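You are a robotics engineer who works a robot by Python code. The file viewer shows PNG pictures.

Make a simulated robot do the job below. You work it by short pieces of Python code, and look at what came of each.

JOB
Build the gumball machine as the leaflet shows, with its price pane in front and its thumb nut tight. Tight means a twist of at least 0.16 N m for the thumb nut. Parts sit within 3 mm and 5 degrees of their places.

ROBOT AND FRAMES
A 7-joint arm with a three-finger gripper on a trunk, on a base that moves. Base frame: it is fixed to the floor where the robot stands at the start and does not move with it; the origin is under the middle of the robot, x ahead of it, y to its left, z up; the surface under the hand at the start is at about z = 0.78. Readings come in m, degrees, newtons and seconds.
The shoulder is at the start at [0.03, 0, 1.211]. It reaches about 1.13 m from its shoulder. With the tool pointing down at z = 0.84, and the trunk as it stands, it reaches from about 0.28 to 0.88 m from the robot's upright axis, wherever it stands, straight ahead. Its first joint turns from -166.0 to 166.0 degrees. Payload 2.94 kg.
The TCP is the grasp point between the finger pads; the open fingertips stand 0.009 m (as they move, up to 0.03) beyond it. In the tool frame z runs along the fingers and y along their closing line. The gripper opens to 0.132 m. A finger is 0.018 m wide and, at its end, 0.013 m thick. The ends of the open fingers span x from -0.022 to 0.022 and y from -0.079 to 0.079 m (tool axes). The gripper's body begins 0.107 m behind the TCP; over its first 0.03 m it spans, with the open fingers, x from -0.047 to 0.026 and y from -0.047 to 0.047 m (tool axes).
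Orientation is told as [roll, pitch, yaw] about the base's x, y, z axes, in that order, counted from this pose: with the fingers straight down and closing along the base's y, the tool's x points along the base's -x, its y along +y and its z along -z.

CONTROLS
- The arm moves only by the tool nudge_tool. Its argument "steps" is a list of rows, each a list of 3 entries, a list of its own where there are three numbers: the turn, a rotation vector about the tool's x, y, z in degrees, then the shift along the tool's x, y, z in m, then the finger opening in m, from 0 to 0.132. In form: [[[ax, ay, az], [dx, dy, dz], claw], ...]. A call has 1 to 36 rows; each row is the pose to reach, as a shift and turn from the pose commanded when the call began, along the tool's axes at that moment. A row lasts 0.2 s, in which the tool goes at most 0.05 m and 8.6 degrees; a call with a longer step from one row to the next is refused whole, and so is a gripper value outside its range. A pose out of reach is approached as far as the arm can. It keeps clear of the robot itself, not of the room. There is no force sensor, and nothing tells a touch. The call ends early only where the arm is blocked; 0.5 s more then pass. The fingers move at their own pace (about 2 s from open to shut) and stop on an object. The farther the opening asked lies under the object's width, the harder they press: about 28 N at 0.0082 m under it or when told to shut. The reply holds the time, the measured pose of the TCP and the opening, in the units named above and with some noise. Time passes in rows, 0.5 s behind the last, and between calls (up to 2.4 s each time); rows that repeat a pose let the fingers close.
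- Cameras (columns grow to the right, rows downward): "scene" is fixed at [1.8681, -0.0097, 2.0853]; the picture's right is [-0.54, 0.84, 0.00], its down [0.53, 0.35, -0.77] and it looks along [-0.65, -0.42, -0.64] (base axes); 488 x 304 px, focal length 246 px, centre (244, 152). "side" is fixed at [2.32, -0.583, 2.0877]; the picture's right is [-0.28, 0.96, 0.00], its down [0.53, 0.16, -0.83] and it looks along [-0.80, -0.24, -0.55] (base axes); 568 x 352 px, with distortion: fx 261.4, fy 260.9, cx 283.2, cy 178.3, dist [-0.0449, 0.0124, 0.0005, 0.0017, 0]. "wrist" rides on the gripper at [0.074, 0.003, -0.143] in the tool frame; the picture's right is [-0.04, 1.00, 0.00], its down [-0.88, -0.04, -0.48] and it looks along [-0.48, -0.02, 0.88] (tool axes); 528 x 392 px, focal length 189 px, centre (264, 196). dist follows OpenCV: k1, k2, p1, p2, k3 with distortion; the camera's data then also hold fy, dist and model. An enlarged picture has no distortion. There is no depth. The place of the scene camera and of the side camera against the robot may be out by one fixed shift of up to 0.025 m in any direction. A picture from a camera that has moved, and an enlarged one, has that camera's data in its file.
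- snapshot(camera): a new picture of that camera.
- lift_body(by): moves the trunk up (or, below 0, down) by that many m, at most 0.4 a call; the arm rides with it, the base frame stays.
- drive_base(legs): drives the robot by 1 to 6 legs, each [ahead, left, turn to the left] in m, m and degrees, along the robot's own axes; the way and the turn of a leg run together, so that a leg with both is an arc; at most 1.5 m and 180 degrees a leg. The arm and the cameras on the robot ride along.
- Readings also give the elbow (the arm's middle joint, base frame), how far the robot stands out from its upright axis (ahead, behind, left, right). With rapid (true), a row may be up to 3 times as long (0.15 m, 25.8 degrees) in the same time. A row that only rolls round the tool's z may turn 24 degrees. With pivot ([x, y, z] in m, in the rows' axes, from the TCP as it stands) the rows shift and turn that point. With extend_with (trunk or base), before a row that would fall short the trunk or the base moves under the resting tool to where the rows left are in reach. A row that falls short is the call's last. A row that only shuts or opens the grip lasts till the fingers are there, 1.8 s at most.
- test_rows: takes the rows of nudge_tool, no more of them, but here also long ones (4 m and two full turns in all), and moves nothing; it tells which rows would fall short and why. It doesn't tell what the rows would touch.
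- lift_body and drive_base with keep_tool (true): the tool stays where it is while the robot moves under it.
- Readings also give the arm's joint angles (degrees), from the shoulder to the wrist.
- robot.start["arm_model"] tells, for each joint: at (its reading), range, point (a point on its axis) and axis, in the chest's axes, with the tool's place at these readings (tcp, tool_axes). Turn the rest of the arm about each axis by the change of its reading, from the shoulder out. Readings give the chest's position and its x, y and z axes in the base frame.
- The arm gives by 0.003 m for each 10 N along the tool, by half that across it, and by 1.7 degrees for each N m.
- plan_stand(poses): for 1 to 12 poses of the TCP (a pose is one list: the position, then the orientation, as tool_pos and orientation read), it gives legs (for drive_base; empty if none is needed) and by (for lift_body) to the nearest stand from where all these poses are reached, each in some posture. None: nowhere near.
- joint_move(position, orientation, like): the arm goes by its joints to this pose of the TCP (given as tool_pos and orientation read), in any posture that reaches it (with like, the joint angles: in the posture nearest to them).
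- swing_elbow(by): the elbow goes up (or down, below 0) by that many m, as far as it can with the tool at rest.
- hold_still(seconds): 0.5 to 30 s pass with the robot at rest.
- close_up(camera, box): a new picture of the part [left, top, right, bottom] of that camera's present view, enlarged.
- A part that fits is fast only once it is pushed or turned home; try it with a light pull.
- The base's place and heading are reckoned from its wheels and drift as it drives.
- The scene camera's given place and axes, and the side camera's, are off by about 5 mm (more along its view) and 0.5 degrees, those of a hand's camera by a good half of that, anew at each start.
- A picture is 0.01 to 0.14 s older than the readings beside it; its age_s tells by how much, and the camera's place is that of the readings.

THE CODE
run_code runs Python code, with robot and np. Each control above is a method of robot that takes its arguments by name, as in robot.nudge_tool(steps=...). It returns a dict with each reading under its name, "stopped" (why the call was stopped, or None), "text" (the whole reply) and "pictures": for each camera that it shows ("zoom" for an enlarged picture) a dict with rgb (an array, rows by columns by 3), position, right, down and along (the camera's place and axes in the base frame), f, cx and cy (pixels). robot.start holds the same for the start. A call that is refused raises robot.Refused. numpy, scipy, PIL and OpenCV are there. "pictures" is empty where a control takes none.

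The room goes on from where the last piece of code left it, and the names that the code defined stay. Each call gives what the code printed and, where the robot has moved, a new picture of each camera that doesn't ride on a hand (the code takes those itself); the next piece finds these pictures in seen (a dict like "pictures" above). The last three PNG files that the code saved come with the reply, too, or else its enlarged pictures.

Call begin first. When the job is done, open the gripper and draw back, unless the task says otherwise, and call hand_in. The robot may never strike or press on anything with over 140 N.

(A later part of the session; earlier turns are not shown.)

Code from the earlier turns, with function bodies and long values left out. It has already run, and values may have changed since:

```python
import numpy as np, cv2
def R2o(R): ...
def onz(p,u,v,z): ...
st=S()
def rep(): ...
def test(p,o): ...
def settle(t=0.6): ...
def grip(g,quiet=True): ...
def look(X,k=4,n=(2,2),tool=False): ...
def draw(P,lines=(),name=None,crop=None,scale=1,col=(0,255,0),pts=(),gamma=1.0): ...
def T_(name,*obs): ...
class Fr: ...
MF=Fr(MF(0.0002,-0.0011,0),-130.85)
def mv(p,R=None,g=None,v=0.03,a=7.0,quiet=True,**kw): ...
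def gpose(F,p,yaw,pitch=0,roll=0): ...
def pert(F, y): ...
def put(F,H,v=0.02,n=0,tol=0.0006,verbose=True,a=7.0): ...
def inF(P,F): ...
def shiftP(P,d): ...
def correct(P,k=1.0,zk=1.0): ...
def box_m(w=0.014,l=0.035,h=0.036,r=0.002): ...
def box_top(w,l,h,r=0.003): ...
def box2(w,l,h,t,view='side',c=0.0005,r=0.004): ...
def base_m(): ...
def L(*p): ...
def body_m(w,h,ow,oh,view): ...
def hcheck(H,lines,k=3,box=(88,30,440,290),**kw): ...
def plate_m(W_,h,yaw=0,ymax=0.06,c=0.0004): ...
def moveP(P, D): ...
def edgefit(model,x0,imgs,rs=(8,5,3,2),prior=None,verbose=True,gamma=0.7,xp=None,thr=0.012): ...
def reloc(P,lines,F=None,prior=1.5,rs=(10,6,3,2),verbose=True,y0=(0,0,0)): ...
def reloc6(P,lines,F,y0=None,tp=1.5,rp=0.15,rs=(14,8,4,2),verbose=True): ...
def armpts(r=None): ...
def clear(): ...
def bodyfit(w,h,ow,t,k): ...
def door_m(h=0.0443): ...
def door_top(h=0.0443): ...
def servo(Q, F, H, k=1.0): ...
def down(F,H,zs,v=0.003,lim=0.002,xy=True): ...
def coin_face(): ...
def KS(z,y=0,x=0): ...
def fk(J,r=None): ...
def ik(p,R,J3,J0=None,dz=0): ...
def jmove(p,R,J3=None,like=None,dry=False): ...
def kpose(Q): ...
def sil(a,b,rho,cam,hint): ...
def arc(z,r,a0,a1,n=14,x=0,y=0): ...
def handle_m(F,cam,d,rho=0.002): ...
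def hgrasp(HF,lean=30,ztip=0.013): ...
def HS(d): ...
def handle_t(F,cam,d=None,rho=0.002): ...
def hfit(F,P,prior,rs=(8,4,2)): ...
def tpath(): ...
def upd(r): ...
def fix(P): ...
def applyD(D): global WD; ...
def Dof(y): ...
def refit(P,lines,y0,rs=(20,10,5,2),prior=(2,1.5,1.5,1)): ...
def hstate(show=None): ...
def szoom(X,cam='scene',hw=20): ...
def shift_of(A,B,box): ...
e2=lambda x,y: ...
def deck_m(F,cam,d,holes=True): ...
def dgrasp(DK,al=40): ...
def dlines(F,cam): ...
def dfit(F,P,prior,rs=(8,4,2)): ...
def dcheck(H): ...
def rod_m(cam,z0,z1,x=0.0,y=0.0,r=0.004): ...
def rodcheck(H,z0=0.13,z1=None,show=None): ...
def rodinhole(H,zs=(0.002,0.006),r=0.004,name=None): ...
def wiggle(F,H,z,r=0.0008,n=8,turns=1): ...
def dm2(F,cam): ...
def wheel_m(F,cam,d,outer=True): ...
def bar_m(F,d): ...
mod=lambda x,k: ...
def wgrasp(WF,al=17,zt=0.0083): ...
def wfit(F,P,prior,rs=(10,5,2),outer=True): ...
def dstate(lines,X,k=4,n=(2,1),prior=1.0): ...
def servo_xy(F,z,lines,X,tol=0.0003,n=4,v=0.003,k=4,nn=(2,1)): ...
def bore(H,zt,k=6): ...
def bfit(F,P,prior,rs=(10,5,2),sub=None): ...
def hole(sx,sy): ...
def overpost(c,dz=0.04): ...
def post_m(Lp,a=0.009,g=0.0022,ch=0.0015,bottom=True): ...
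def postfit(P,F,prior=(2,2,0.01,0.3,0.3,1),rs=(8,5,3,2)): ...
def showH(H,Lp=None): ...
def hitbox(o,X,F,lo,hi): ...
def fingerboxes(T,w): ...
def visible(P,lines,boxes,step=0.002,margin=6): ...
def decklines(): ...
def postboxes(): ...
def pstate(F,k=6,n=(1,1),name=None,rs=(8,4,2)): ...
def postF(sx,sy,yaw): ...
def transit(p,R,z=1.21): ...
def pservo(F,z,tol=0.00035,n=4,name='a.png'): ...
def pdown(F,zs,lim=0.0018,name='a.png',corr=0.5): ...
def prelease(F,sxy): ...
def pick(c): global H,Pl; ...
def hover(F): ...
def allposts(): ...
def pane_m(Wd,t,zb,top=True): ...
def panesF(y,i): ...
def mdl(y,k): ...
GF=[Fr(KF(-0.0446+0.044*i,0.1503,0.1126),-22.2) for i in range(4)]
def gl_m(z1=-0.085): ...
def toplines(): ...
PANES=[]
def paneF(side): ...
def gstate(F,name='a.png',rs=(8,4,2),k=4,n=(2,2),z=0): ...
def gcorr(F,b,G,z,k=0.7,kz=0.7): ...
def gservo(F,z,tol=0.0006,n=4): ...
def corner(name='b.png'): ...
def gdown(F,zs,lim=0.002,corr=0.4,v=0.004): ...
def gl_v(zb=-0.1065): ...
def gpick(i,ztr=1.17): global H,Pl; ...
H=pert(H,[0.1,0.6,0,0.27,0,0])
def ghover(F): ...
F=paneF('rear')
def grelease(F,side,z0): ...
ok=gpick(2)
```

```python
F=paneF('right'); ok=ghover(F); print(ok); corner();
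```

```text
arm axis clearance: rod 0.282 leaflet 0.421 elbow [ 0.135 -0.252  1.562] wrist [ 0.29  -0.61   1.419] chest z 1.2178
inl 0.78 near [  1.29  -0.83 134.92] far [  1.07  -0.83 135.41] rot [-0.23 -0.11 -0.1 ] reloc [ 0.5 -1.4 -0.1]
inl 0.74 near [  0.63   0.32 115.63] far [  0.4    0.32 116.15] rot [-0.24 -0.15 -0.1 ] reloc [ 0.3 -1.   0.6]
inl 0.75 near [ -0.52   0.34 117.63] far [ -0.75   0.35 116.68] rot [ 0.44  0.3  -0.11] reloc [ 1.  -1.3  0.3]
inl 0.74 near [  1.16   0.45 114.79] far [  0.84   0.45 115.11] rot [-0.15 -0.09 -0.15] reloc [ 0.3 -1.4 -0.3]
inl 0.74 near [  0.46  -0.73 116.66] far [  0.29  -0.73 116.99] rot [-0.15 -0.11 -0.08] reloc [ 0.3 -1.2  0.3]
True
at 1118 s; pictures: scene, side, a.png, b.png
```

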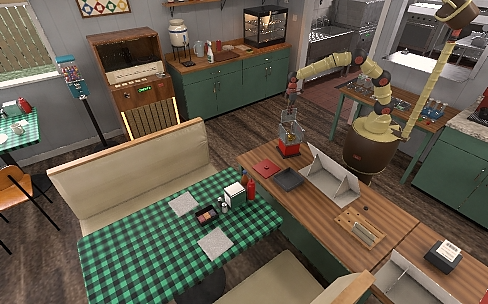

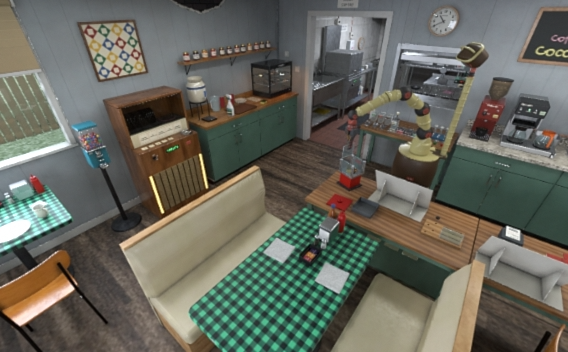

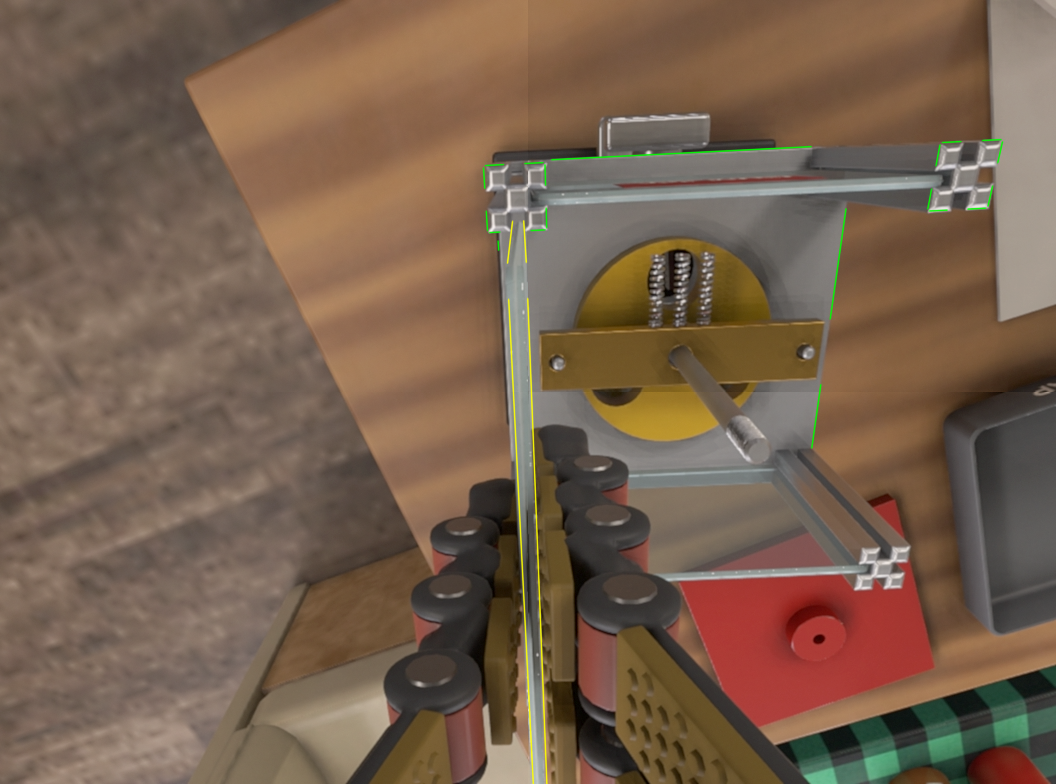

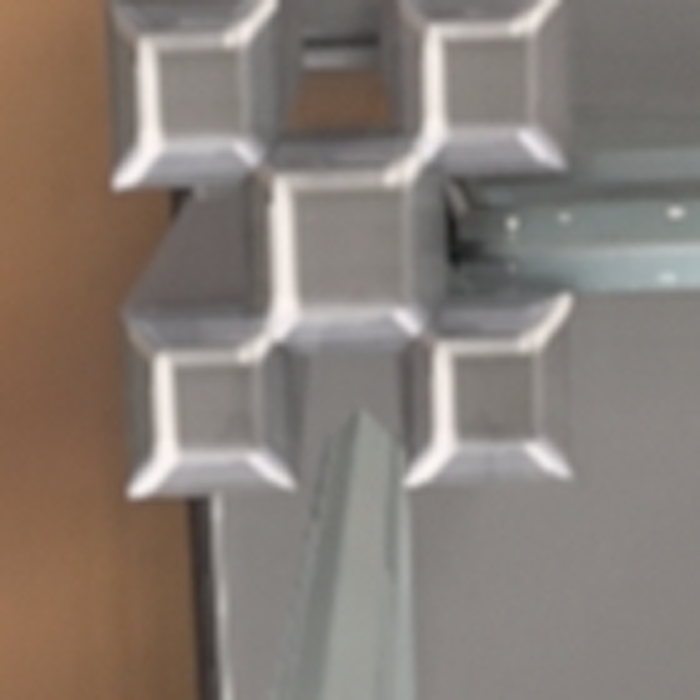

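```python
ok=gdown(F,[0.112,0.109,0.106,0.102,0.095]); print(ok); corner()
if ok: ok=gdown(F,[0.08,0.06,0.04,0.02,0.008,0.003,0.0,-0.002,-0.004],lim=0.0023,v=0.006); print(ok)
```

```text
inl 0.83 near [ -0.25   0.14 111.04] far [ -0.61   0.14 111.23] rot [-0.09 -0.07 -0.17] reloc [ 0.9 -0.4  0. ]
   z 0.1120 lag vis -0.9 read -0.9
inl 0.81 near [ -0.71   0.23 108.63] far [ -0.82   0.23 108.84] rot [-0.1  -0.11 -0.05] reloc [-0.3 -0.6 -0. ]
   z 0.1090 lag vis -0.3 read 0.4
inl 0.74 near [  0.92  -0.1  103.66] far [  0.63  -0.1  103.75] rot [-0.04 -0.14 -0.13] reloc [ 0.6 -0.7 -0. ]
   z 0.1060 lag vis -2.3 read -2.9
inl 0.75 near [  0.46   0.35 101.3 ] far [  0.23   0.36 101.52] rot [-0.1  -0.13 -0.11] reloc [ 0.6 -0.7  0.1]
   z 0.1020 lag vis -0.6 read -1.1
inl 0.74 near [-0.92  0.25 94.4 ] far [-1.2   0.25 94.68] rot [-0.13 -0.12 -0.13] reloc [ 0.1 -0.3  0.3]
   z 0.0950 lag vis -0.5 read -0.7
True
inl 0.81 near [-0.34  0.27 80.13] far [-0.57  0.27 80.24] rot [-0.05 -0.11 -0.1 ] reloc [-0.2 -0.4  0.9]
   z 0.0800 lag vis 0.2 read -0.2
inl 0.90 near [-0.84  0.46 59.6 ] far [-1.16  0.46 59.9 ] rot [-0.14 -0.15 -0.15] reloc [-0.9 -0.7  0.9]
   z 0.0600 lag vis -0.3 read -1.4
inl 0.91 near [ 0.57 -0.22 39.21] far [ 0.39 -0.22 39.41] rot [-0.09 -0.12 -0.08] reloc [-0.1 -1.   1.5]
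   z 0.0400 lag vis -0.7 read -2.6
inl 0.85 near [-1.05 -0.22 19.35] far [-1.32 -0.22 19.56] rot [-0.1  -0.12 -0.13] reloc [-0.2 -0.4  0.8]
   z 0.0200 lag vis -0.5 read -1.4
inl 0.89 near [-0.2  -0.3   6.88] far [-0.38 -0.3   6.74] rot [ 0.07 -0.11 -0.08] reloc [-1.  -1.3  1.3]
   z 0.0080 lag vis -1.2 read -2.6
inl 0.94 near [ 0.63 -0.23  2.41] far [ 0.35 -0.23  2.57] rot [-0.07 -0.04 -0.13] reloc [-0.7 -0.5  1.3]
   z 0.0030 lag vis -0.5 read -1.4
inl 0.93 near [ 0.72  0.01 -0.31] far [ 0.47  0.01 -0.25] rot [-0.03 -0.1  -0.12] reloc [-1.  -0.9  1.1]
   z 0.0000 lag vis -0.3 read -1.5
inl 0.91 near [ 0.34 -0.52 -0.84] far [-0.1  -0.52 -1.43] rot [ 0.27 -0.28 -0.2 ] reloc [-0.4 -0.6  0.7]
   z -0.0020 lag vis 0.9 read 0.7
inl 0.85 near [ 0.22 -0.62 -0.79] far [-0.03 -0.62 -1.22] rot [ 0.2  -0.22 -0.12] reloc [-0.4 -0.7  0.8]
   z -0.0040 lag vis 3.0 read 2.7
False
at 1129 s; pictures: scene, side, b.png, a.png
```

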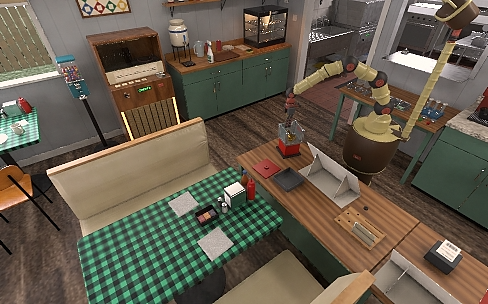

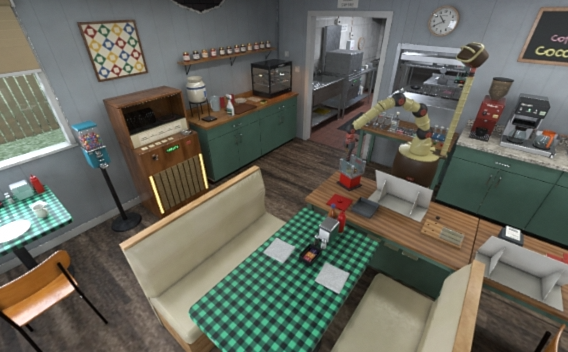

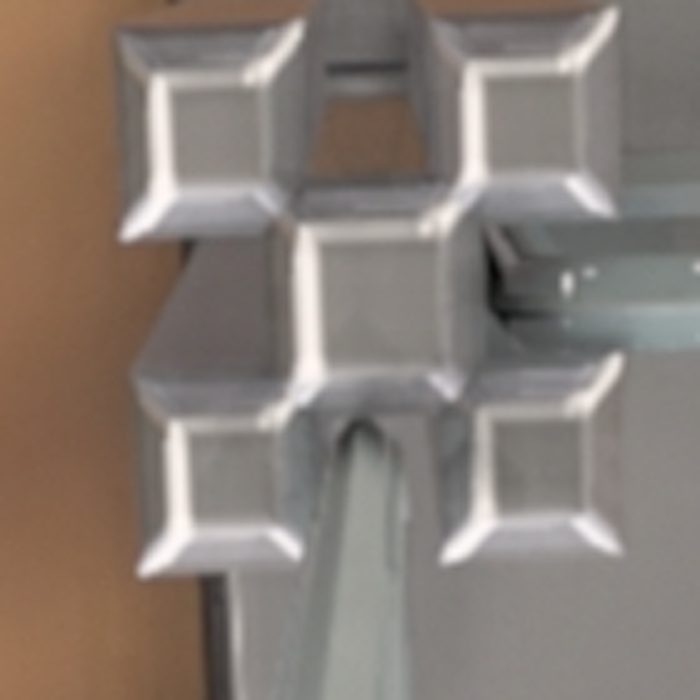

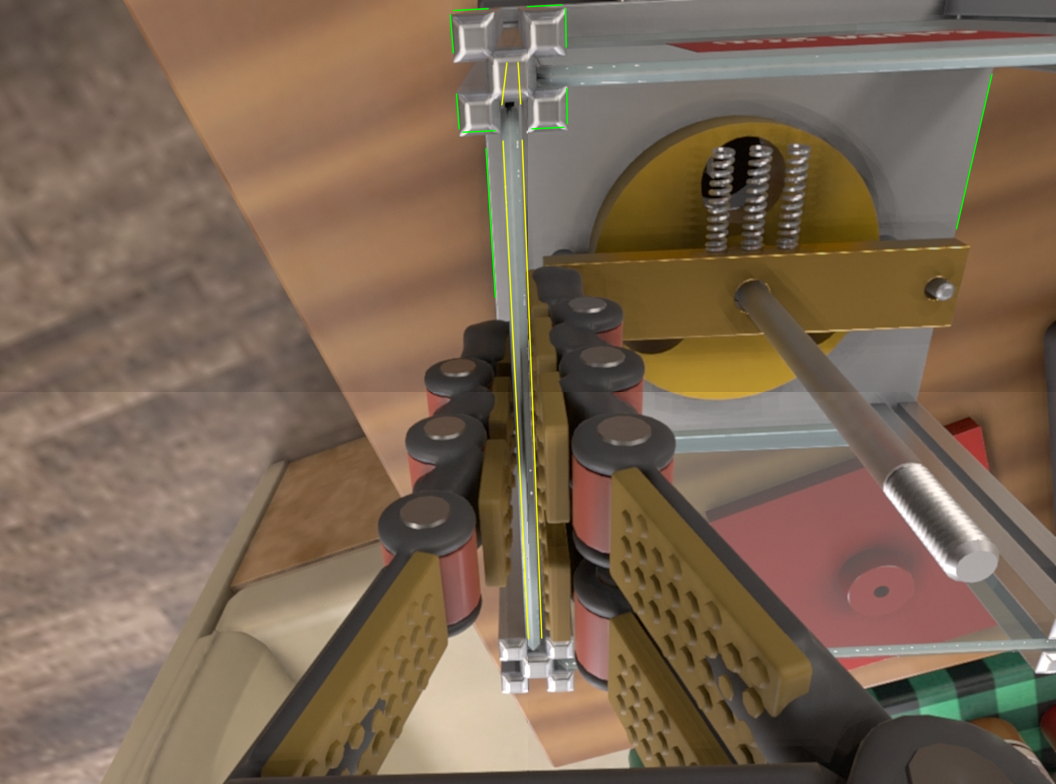

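```python
grelease(F,'right',-0.0012)
G=GF[3]
for dz in (-0.018,0.042,0.12,0.14):
    p,R=gpose(G,[0,0,dz],-90); print(p,test(p,R2o(R)))
```

```text
[0.8626 0.1313 0.8746] every row is in reach
[0.8626 0.1313 0.9346] every row is in reach
[0.8626 0.1313 1.0126] every row is in reach
[0.8626 0.1313 1.0326] every row is in reach
at 1136 s; pictures: scene, side, c.png
```

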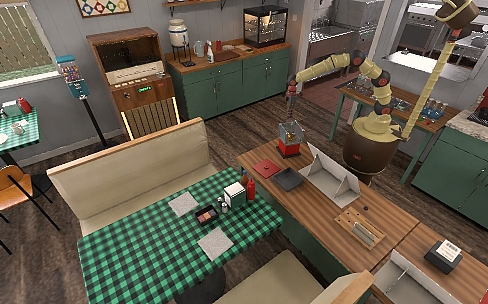

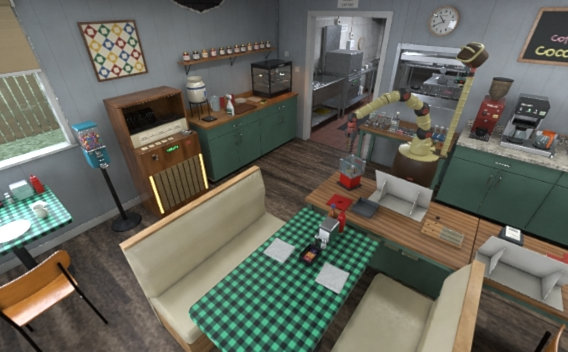

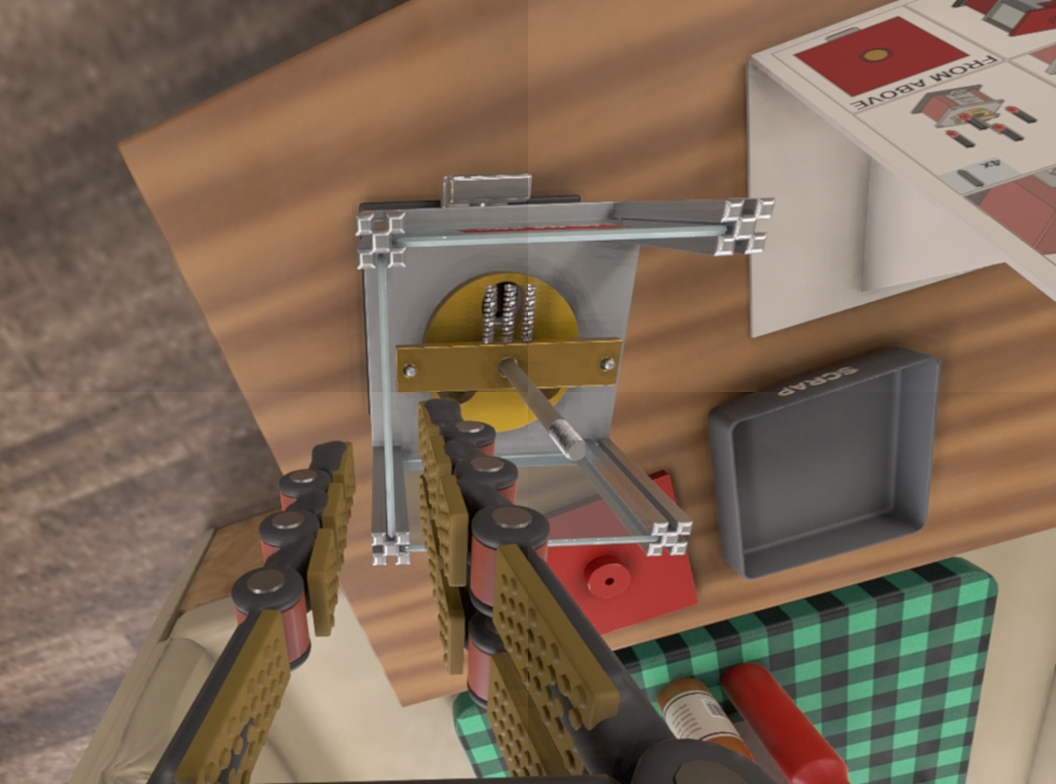

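```python
ok=gpick(3); print(ok); rep()
```

```text
fit [-0.26 -0.   -0.   -0.   -0.1   0.01] med px 0.24 inl 1.00 n 86
fit [-0.52  0.    0.    0.    0.09  0.02] med px 0.24 inl 1.00 n 92
[ -1.16   0.1  -18.36]
0.0082 0.0029
fit [-0.24  0.    0.    0.   -0.46  0.02] med px 0.40 inl 0.80 n 94
[ -1.1576  -0.0364 -18.3574]
True
t 1156 pos [0.8618 0.1327 0.9052] ori [   0.    -0.1 -112.2] w 0.0029 err mm [-0.3 -0.5 -0. ] deg [-0.2  0.2  0.2] J [-24.7, 69.8, 9.8, 32.4, 0.0, 67.7, 121.6]
at 1156 s; pictures: scene, side, a.png
```

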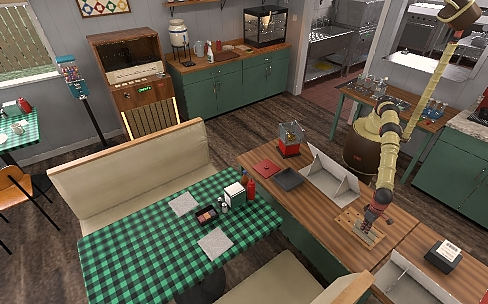

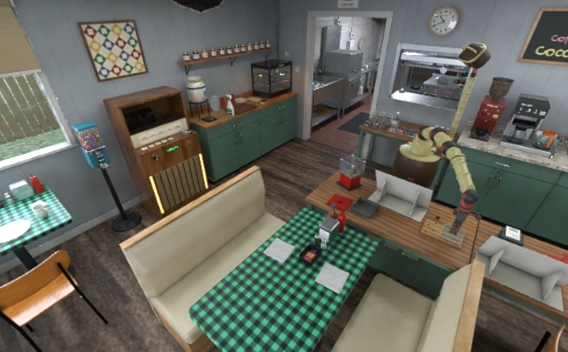

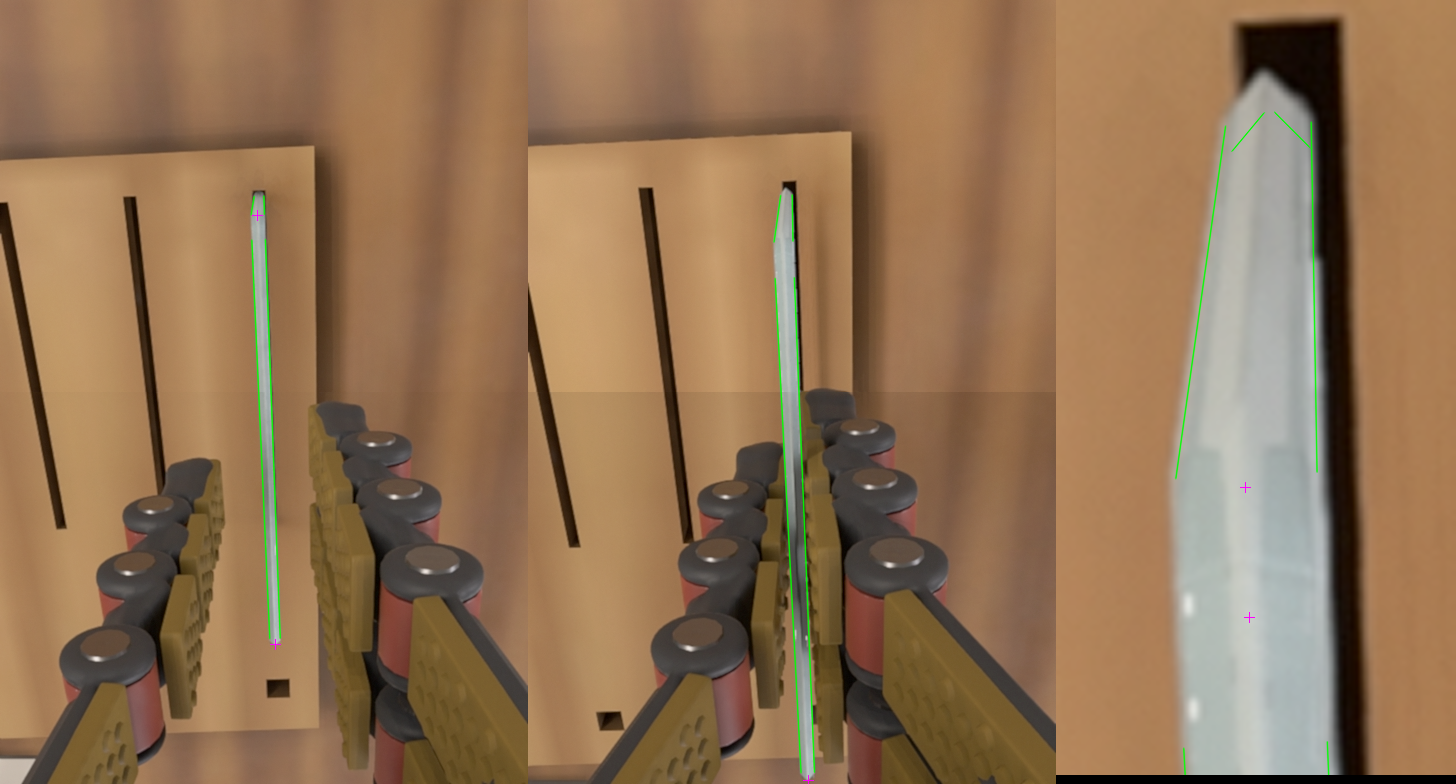

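```python
H=pert(H,[0,1.0,0,0.33,0,0])
F=paneF('left'); ok=ghover(F); print(ok); corner();
```

```text
arm axis clearance: rod 0.280 leaflet 0.339 elbow [ 0.162 -0.195  1.584] wrist [ 0.378 -0.508  1.417] chest z 1.2174
inl 0.87 near [  0.45  -0.89 136.38] far [ -0.32  -0.89 136.29] rot [ 0.04 -0.14 -0.36] reloc [-0.2 -0.8  1.6]
inl 0.83 near [  0.61  -1.63 116.09] far [  0.81  -1.63 115.75] rot [ 0.16 -0.1   0.09] reloc [ 0.4 -0.1  1.5]
inl 0.84 near [ -0.15  -0.81 115.13] far [ -0.05  -0.81 114.66] rot [ 0.22 -0.05  0.05] reloc [ 0.6 -1.9  1.6]
inl 0.78 near [  0.08   0.73 115.64] far [  0.26   0.73 115.28] rot [ 0.17 -0.03  0.09] reloc [ 0.7 -0.5  1.9]
inl 0.81 near [ -0.25  -0.13 117.54] far [ -0.19  -0.13 117.15] rot [ 0.18 -0.05  0.03] reloc [ 0.5 -1.3  1.5]
True
at 1171 s; pictures: scene, side, a.png, b.png
```

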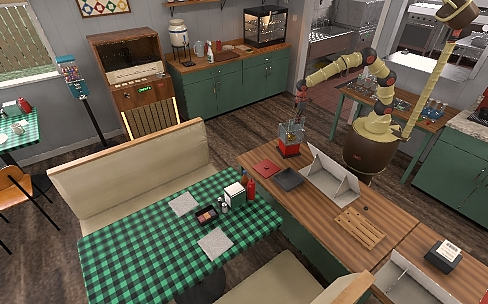

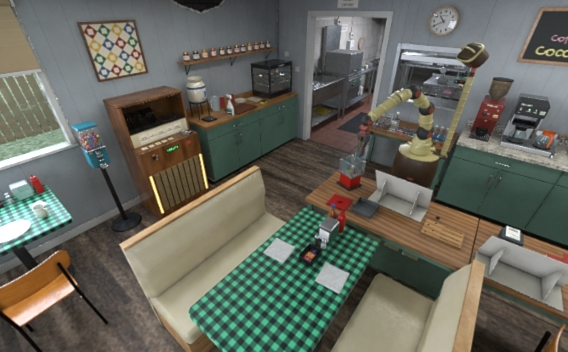

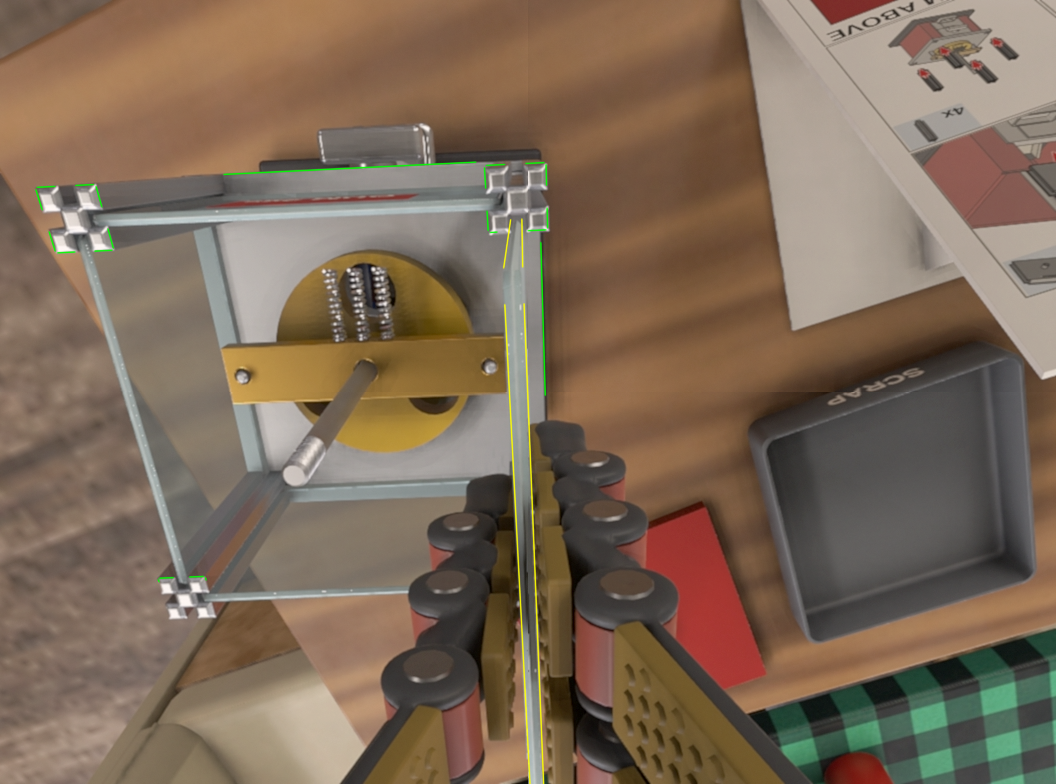

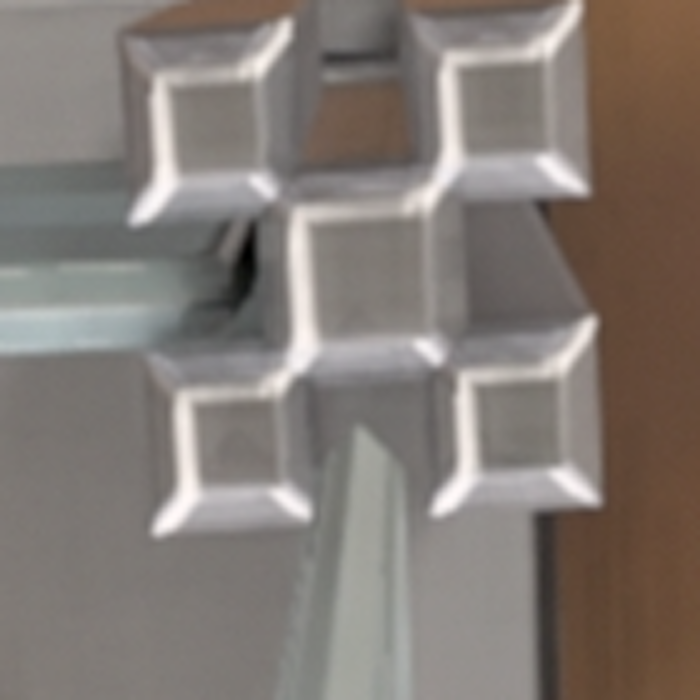

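```python
ok=gdown(F,[0.112,0.109,0.106,0.102,0.095]); print(ok); corner()
if ok: ok=gdown(F,[0.08,0.06,0.04,0.02,0.008,0.003,0.0,-0.002,-0.004],lim=0.0023,v=0.006); print(ok)
```

```text
inl 0.78 near [ -0.31  -0.18 113.01] far [ -0.32  -0.18 112.6 ] rot [ 0.19 -0.1  -0.01] reloc [-0.2 -1.3  1.3]
   z 0.1120 lag vis 0.8 read -0.8
inl 0.74 near [  0.84   0.33 107.86] far [  1.01   0.33 107.52] rot [ 0.16 -0.08  0.08] reloc [-0.3 -0.5 -0.2]
   z 0.1090 lag vis -1.3 read -0.9
inl 0.79 near [ -0.49   0.22 107.53] far [ -0.39   0.22 107.22] rot [ 0.14 -0.09  0.05] reloc [ 1.1 -1.   1.8]
   z 0.1060 lag vis 1.4 read 0.1
inl 0.74 near [ -0.57   0.05 102.06] far [ -0.37   0.05 102.47] rot [-0.19 -0.04  0.09] reloc [0.2 0.4 0.5]
   z 0.1020 lag vis 0.3 read -0.7
inl 0.80 near [-0.66 -0.53 93.43] far [-0.58 -0.53 93.76] rot [-0.16 -0.04  0.04] reloc [-0.  -1.2 -0.4]
   z 0.0950 lag vis -1.4 read -1.0
True
inl 0.72 near [-0.15  0.22 77.99] far [-0.04  0.22 78.43] rot [-0.2  -0.01  0.05] reloc [-0.  -0.7 -0.8]
   z 0.0800 lag vis -1.8 read -0.4
inl 0.80 near [-0.37  0.32 60.14] far [-0.23  0.32 60.4 ] rot [-0.12  0.    0.07] reloc [ 0.6 -1.1  0. ]
   z 0.0600 lag vis 0.3 read 0.6
inl 0.75 near [ 0.2  -0.32 39.33] far [ 0.25 -0.32 39.58] rot [-0.12 -0.05  0.03] reloc [ 0.1 -0.5  0.3]
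   z 0.0400 lag vis -0.5 read -0.5
inl 0.63 near [ 0.26 -0.32 18.73] far [ 0.32 -0.32 18.96] rot [-0.11 -0.04  0.03] reloc [0.6 0.  0.4]
   z 0.0200 lag vis -1.2 read -1.4
inl 0.65 near [ 0.39 -0.03  7.36] far [ 0.43 -0.03  7.7 ] rot [-0.16 -0.12  0.02] reloc [ 1.1 -0.7 -0.1]
   z 0.0080 lag vis -0.5 read -0.7
inl 0.65 near [0.36 0.2  2.81] far [0.48 0.2  3.12] rot [-0.14 -0.09  0.05] reloc [-0.4 -0.6  0.2]
   z 0.0030 lag vis -0.0 read -0.6
inl 0.65 near [-0.33  0.06  0.84] far [-0.1   0.06  0.99] rot [-0.07 -0.09  0.11] reloc [ 0.5 -1.3  0.5]
   z 0.0000 lag vis 0.9 read 0.7
inl 0.54 near [-1.58  0.38 -0.48] far [-1.43  0.38 -0.34] rot [-0.07 -0.02  0.07] reloc [ 0.8 -0.6 -0. ]
   z -0.0020 lag vis 1.6 read 2.6
inl 0.76 near [-0.56  0.37 -0.52] far [-0.18  0.37 -1.21] rot [0.32 0.05 0.18] reloc [ 0.3 -0.8 -0.3]
   z -0.0040 lag vis 3.1 read 2.9
False
at 1183 s; pictures: scene, side, b.png, a.png
```

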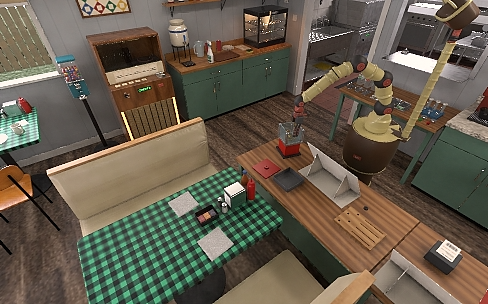

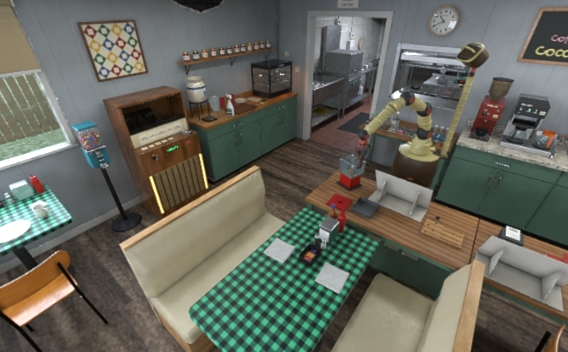

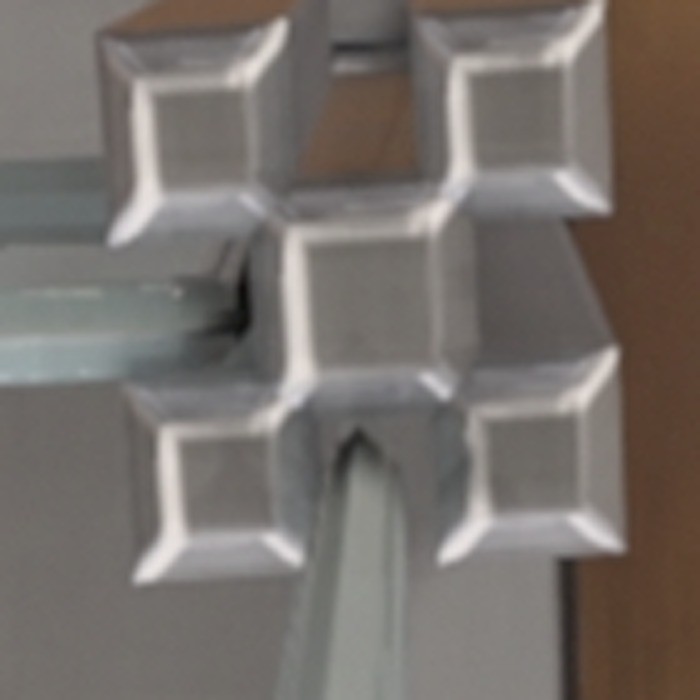

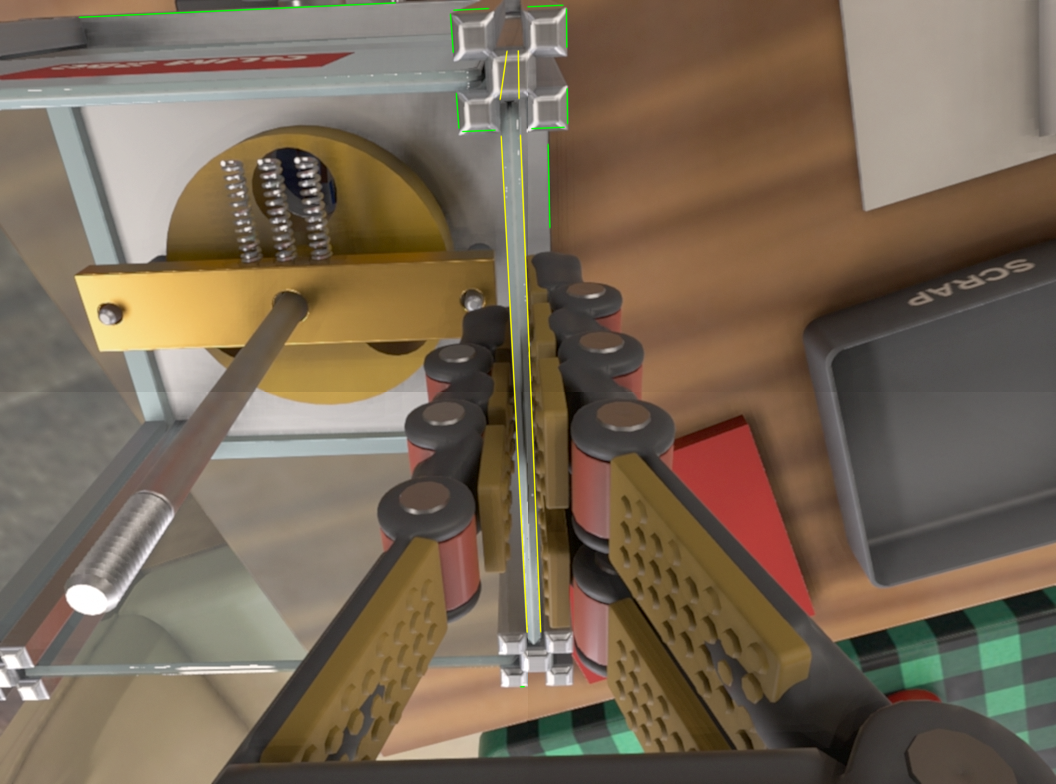

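```python
grelease(F,'left',-0.001)
st.off=np.zeros(3); st.roff=np.zeros(3)
mv(st.tp+[0,0,0.03],v=0.03)
mv(MF(0,-0.12,0.36),[0,0,-40.85],g=0.125,v=0.03); mv(MF(0,-0.125,0.275),[0,-12,-40.85],v=0.03); settle(0.6); rep()
VF=look(MF(0,-0.03,0.22),4,(2,2)); draw(VF,name='a.png',gamma=0.8)
mv(MF(0,-0.125,0.36),[0,0,-40.85],v=0.03); mv(MF(0.13,-0.02,0.36),[0,0,49.15],v=0.035); mv(MF(0.13,0,0.27),[0,-20,49.15],v=0.03); settle(0.6); rep()
VR=look(MF(0,0,0.21),4,(2,2)); draw(VR,name='b.png',gamma=0.8);
```

```text
t 1195 pos [ 0.2454 -0.4853  1.0561] ori [ -0.3 -12.  -40.7] w 0.1252 err mm [ 1.7 -4.2  1.1] deg [-0.2  0.2  0.1] J [53.2, -0.6, 36.5, 102.1, 10.4, 31.5, -36.1]
t 1202 pos [ 0.2515 -0.6646  1.0512] ori [ -0.1 -19.7  49.3] w 0.1252 err mm [-1.7 -3.4  1.2] deg [-0.3  0.1  0.2] J [62.1, 39.7, 19.0, 60.3, 16.5, 73.4, -133.2]
at 1202 s; pictures: scene, side, c.png, a.png, b.png
```

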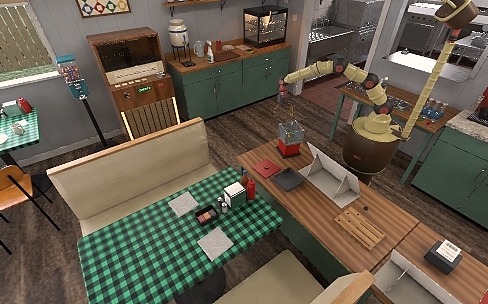

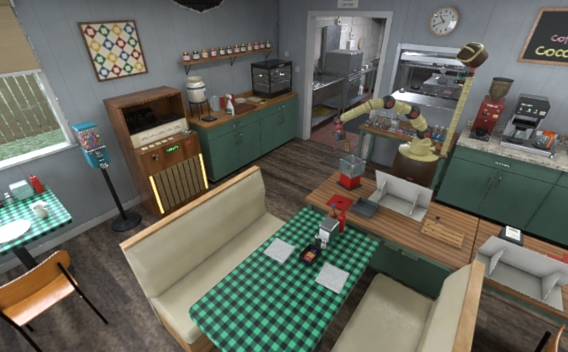

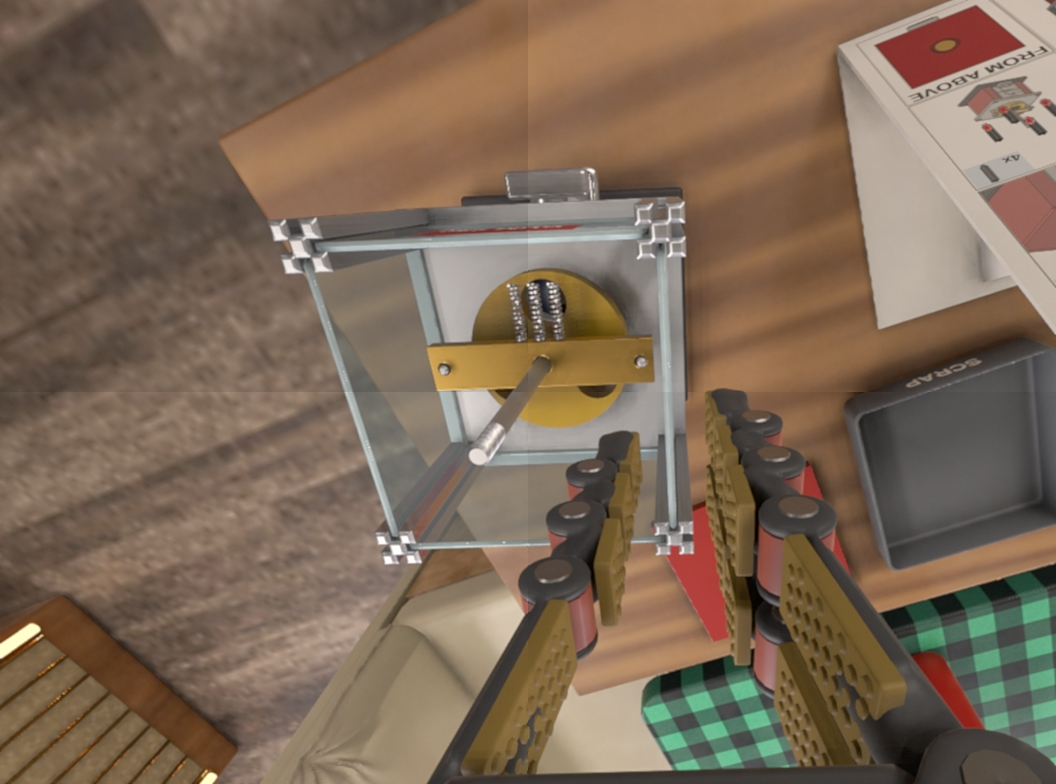

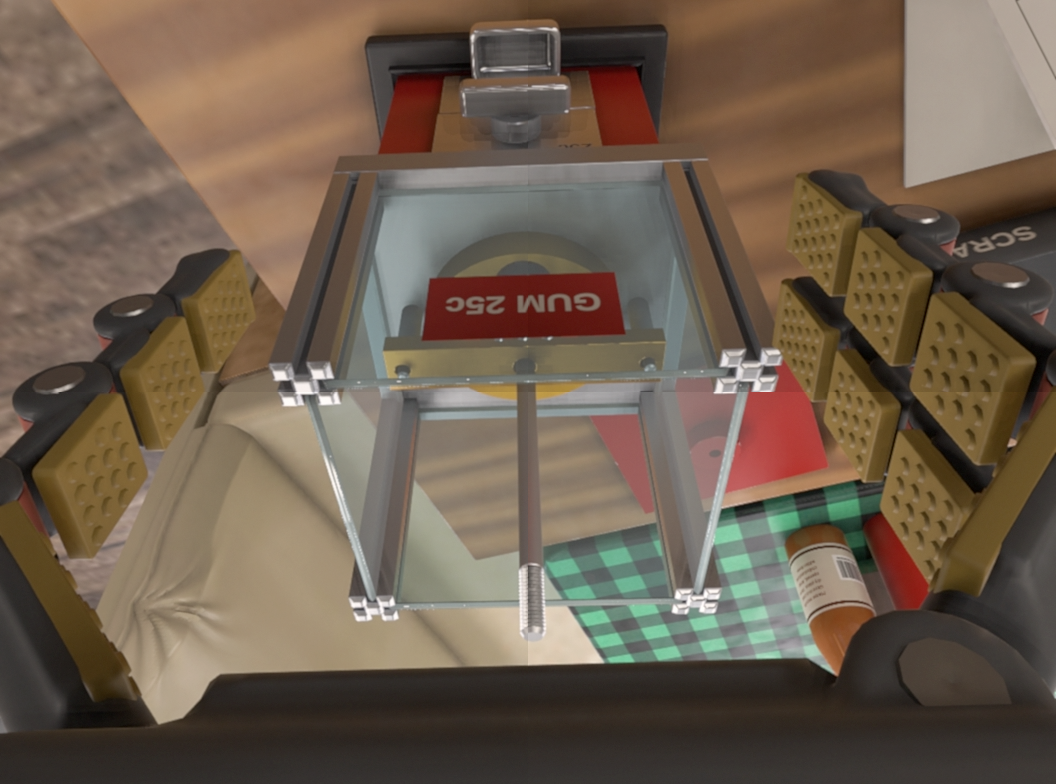

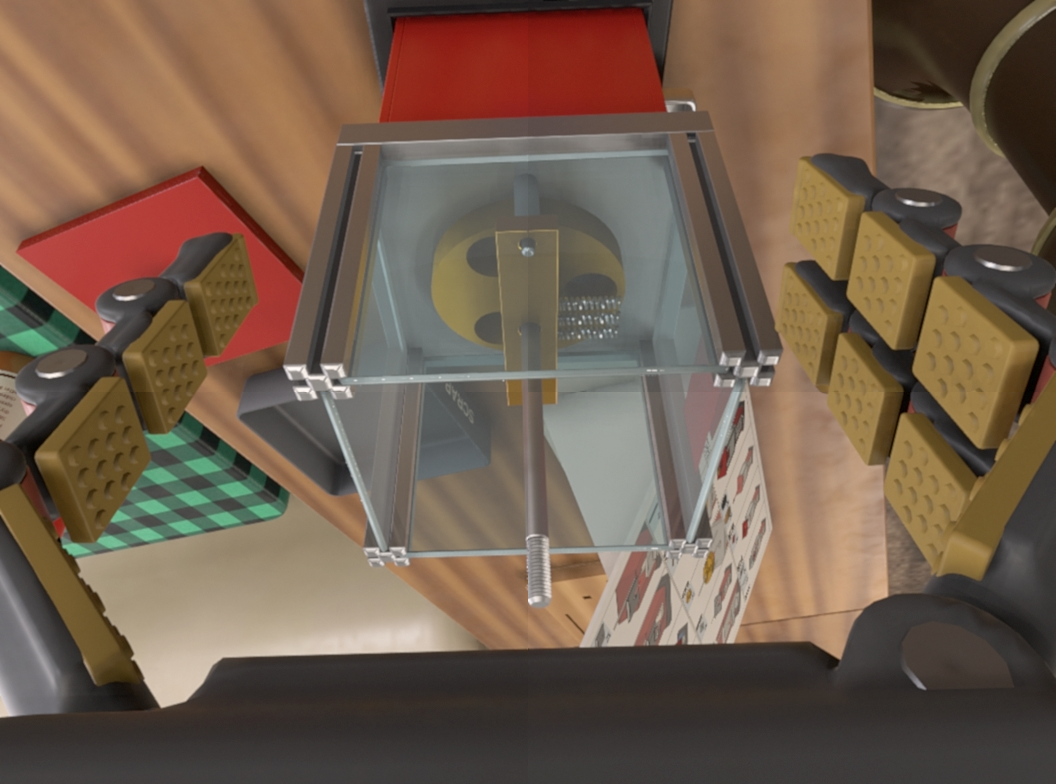

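```python
mv(MF(0.13,0,0.38),[0,0,49.15],v=0.035)
print(test([0.61,-0.60,0.93],[0,0,-25]),test([0.62,-0.61,0.83],[0,0,-25]))
mv([0.56,-0.58,1.16],[0,0,-25],v=0.04); mv([0.60,-0.60,1.05],v=0.03); mv([0.60,-0.60,0.93],v=0.03); settle(0.7); rep(); clear()
LA=look([0.62,-0.61,0.795],3,(2,2)); draw(LA,name='a.png',gamma=0.8)
```

```text
every row is in reach every row is in reach
t 1211 pos [ 0.6001 -0.6007  0.9293] ori [ -0.2   0.1 -25.1] w 0.1252 err mm [ 0.1 -0.7 -0.7] deg [-0.1  0.2 -0.1] J [30.9, 61.7, 13.6, 39.9, -0.2, 64.5, -21.1]
arm axis clearance: rod 0.260 leaflet 0.248 elbow [ 0.328 -0.315  1.34 ] wrist [ 0.599 -0.597  1.2  ] chest z 1.2181
at 1211 s; pictures: scene, side, a.png
```

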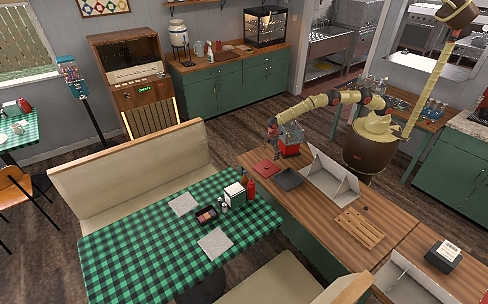

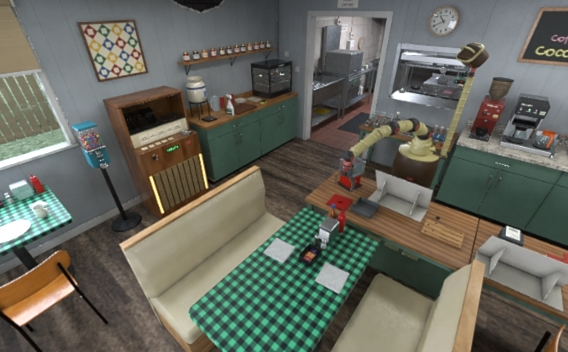

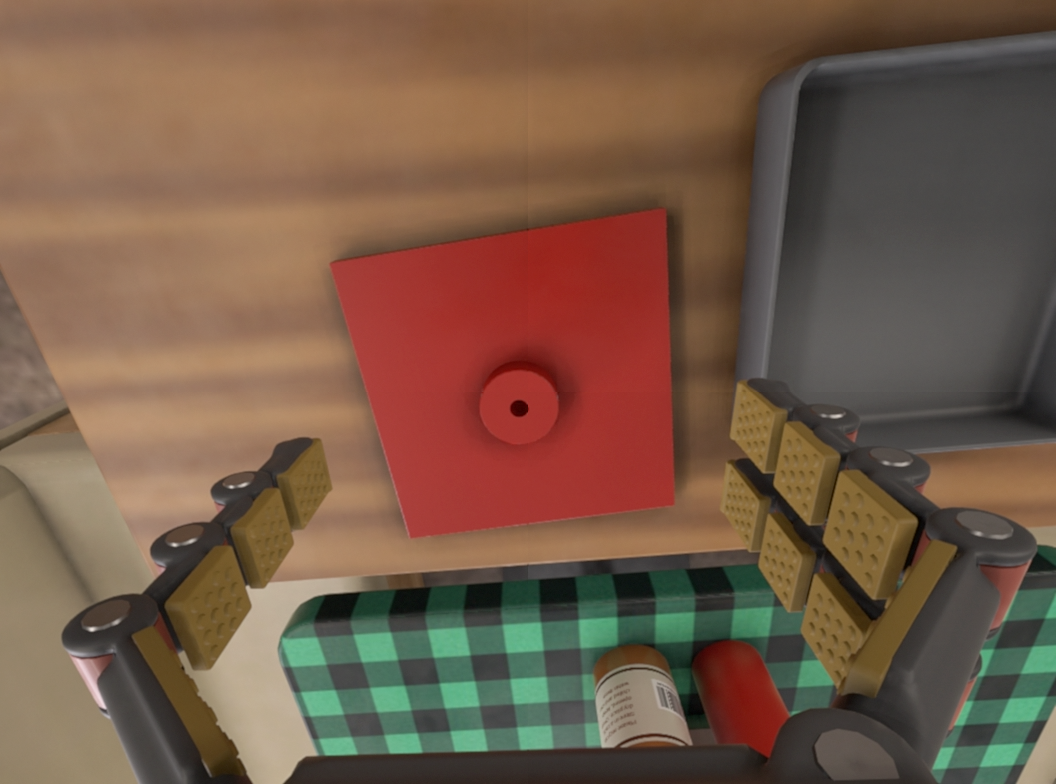

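```python
mv([0.585,-0.655,0.90],[0,-15,62],v=0.03); settle(0.7); rep(); clear()
LB=look([0.62,-0.61,0.795],4,(2,2)); draw(LB,name='a.png',gamma=0.8)
for uv in ((331,263),(665,208),(674,505),(411,537)): print(onz(LA,*uv,0.79).round(4))
print(onz(LA,519,408,0.805))
```

```text
t 1215 pos [ 0.5884 -0.6506  0.9047] ori [  1.9 -13.1  49.1] w 0.1252 err mm [3.4 4.4 4.7] deg [ -0.5   2.6 -12.4] J [37.7, 87.3, -6.2, 21.0, 12.6, 82.3, -104.5]
arm axis clearance: rod 0.167 leaflet 0.220 elbow [ 0.305 -0.37   1.215] wrist [ 0.553 -0.699  1.168] chest z 1.2123
[ 0.5197 -0.6656  0.79  ]
[ 0.5711 -0.5146  0.79  ]
[ 0.7227 -0.5664  0.79  ]
[ 0.6706 -0.7169  0.79  ]
[ 0.6218 -0.6168  0.805 ]
at 1215 s; pictures: scene, side, a.png
```

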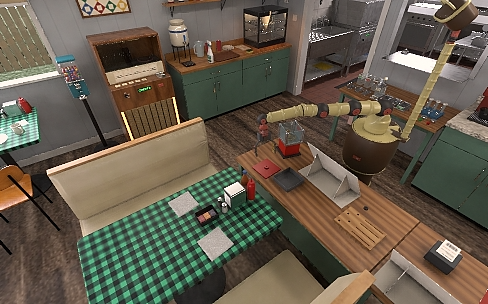

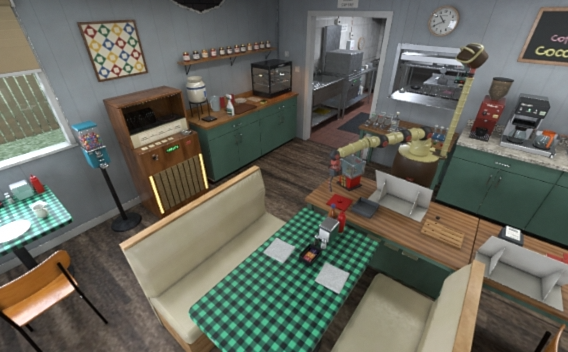

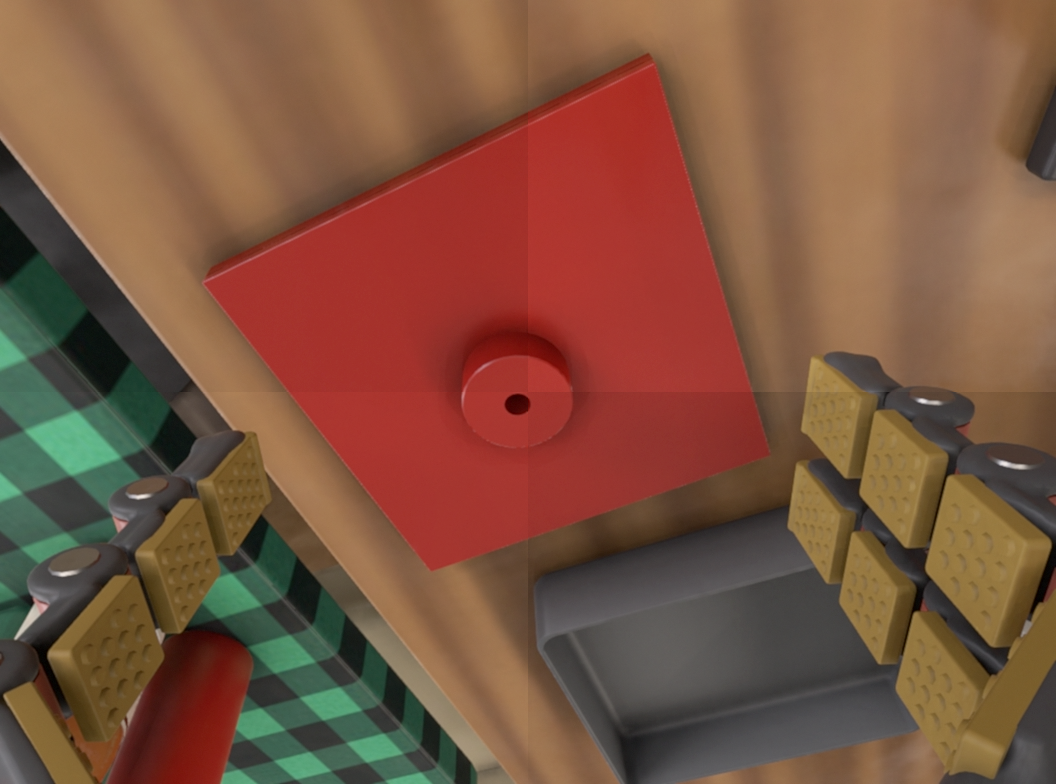

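```python
st.cp=st.pos.copy(); st.cR=st.R.copy(); st.tp=st.pos.copy(); st.tR=st.R.copy()
mv(st.tp+[-0.003,0.01,0.01],v=0.01); settle(0.6); rep()
for a,b in (((331,263),(654,62)),((674,505),(432,570)),((411,537),(204,282)),((665,208),(769,455)),((519,408),(517,404))): T_('c',LA,a,LB,b)
```

```text
t 1217 pos [ 0.5818 -0.637   0.9163] ori [  1.6 -13.   49.2] w 0.1252 err mm [-3.6  3.6  1.6] deg [-0.3 -0.2  0. ] J [37.4, 75.9, 0.3, 33.1, 13.0, 74.9, -106.0]
c [ 519.5 -665.9  789. ] [0.3, 0.5]
c [ 722.2 -566.4  790.5] [0.3, 0.4]
c [ 671.3 -717.5  789. ] [0.4, 0.6]
c [ 571.3 -514.8  790.6] [0.6, 0.7]
c [ 621.1 -616.3  807.8] [0.4, 0.5]
at 1217 s; pictures: scene, side
```

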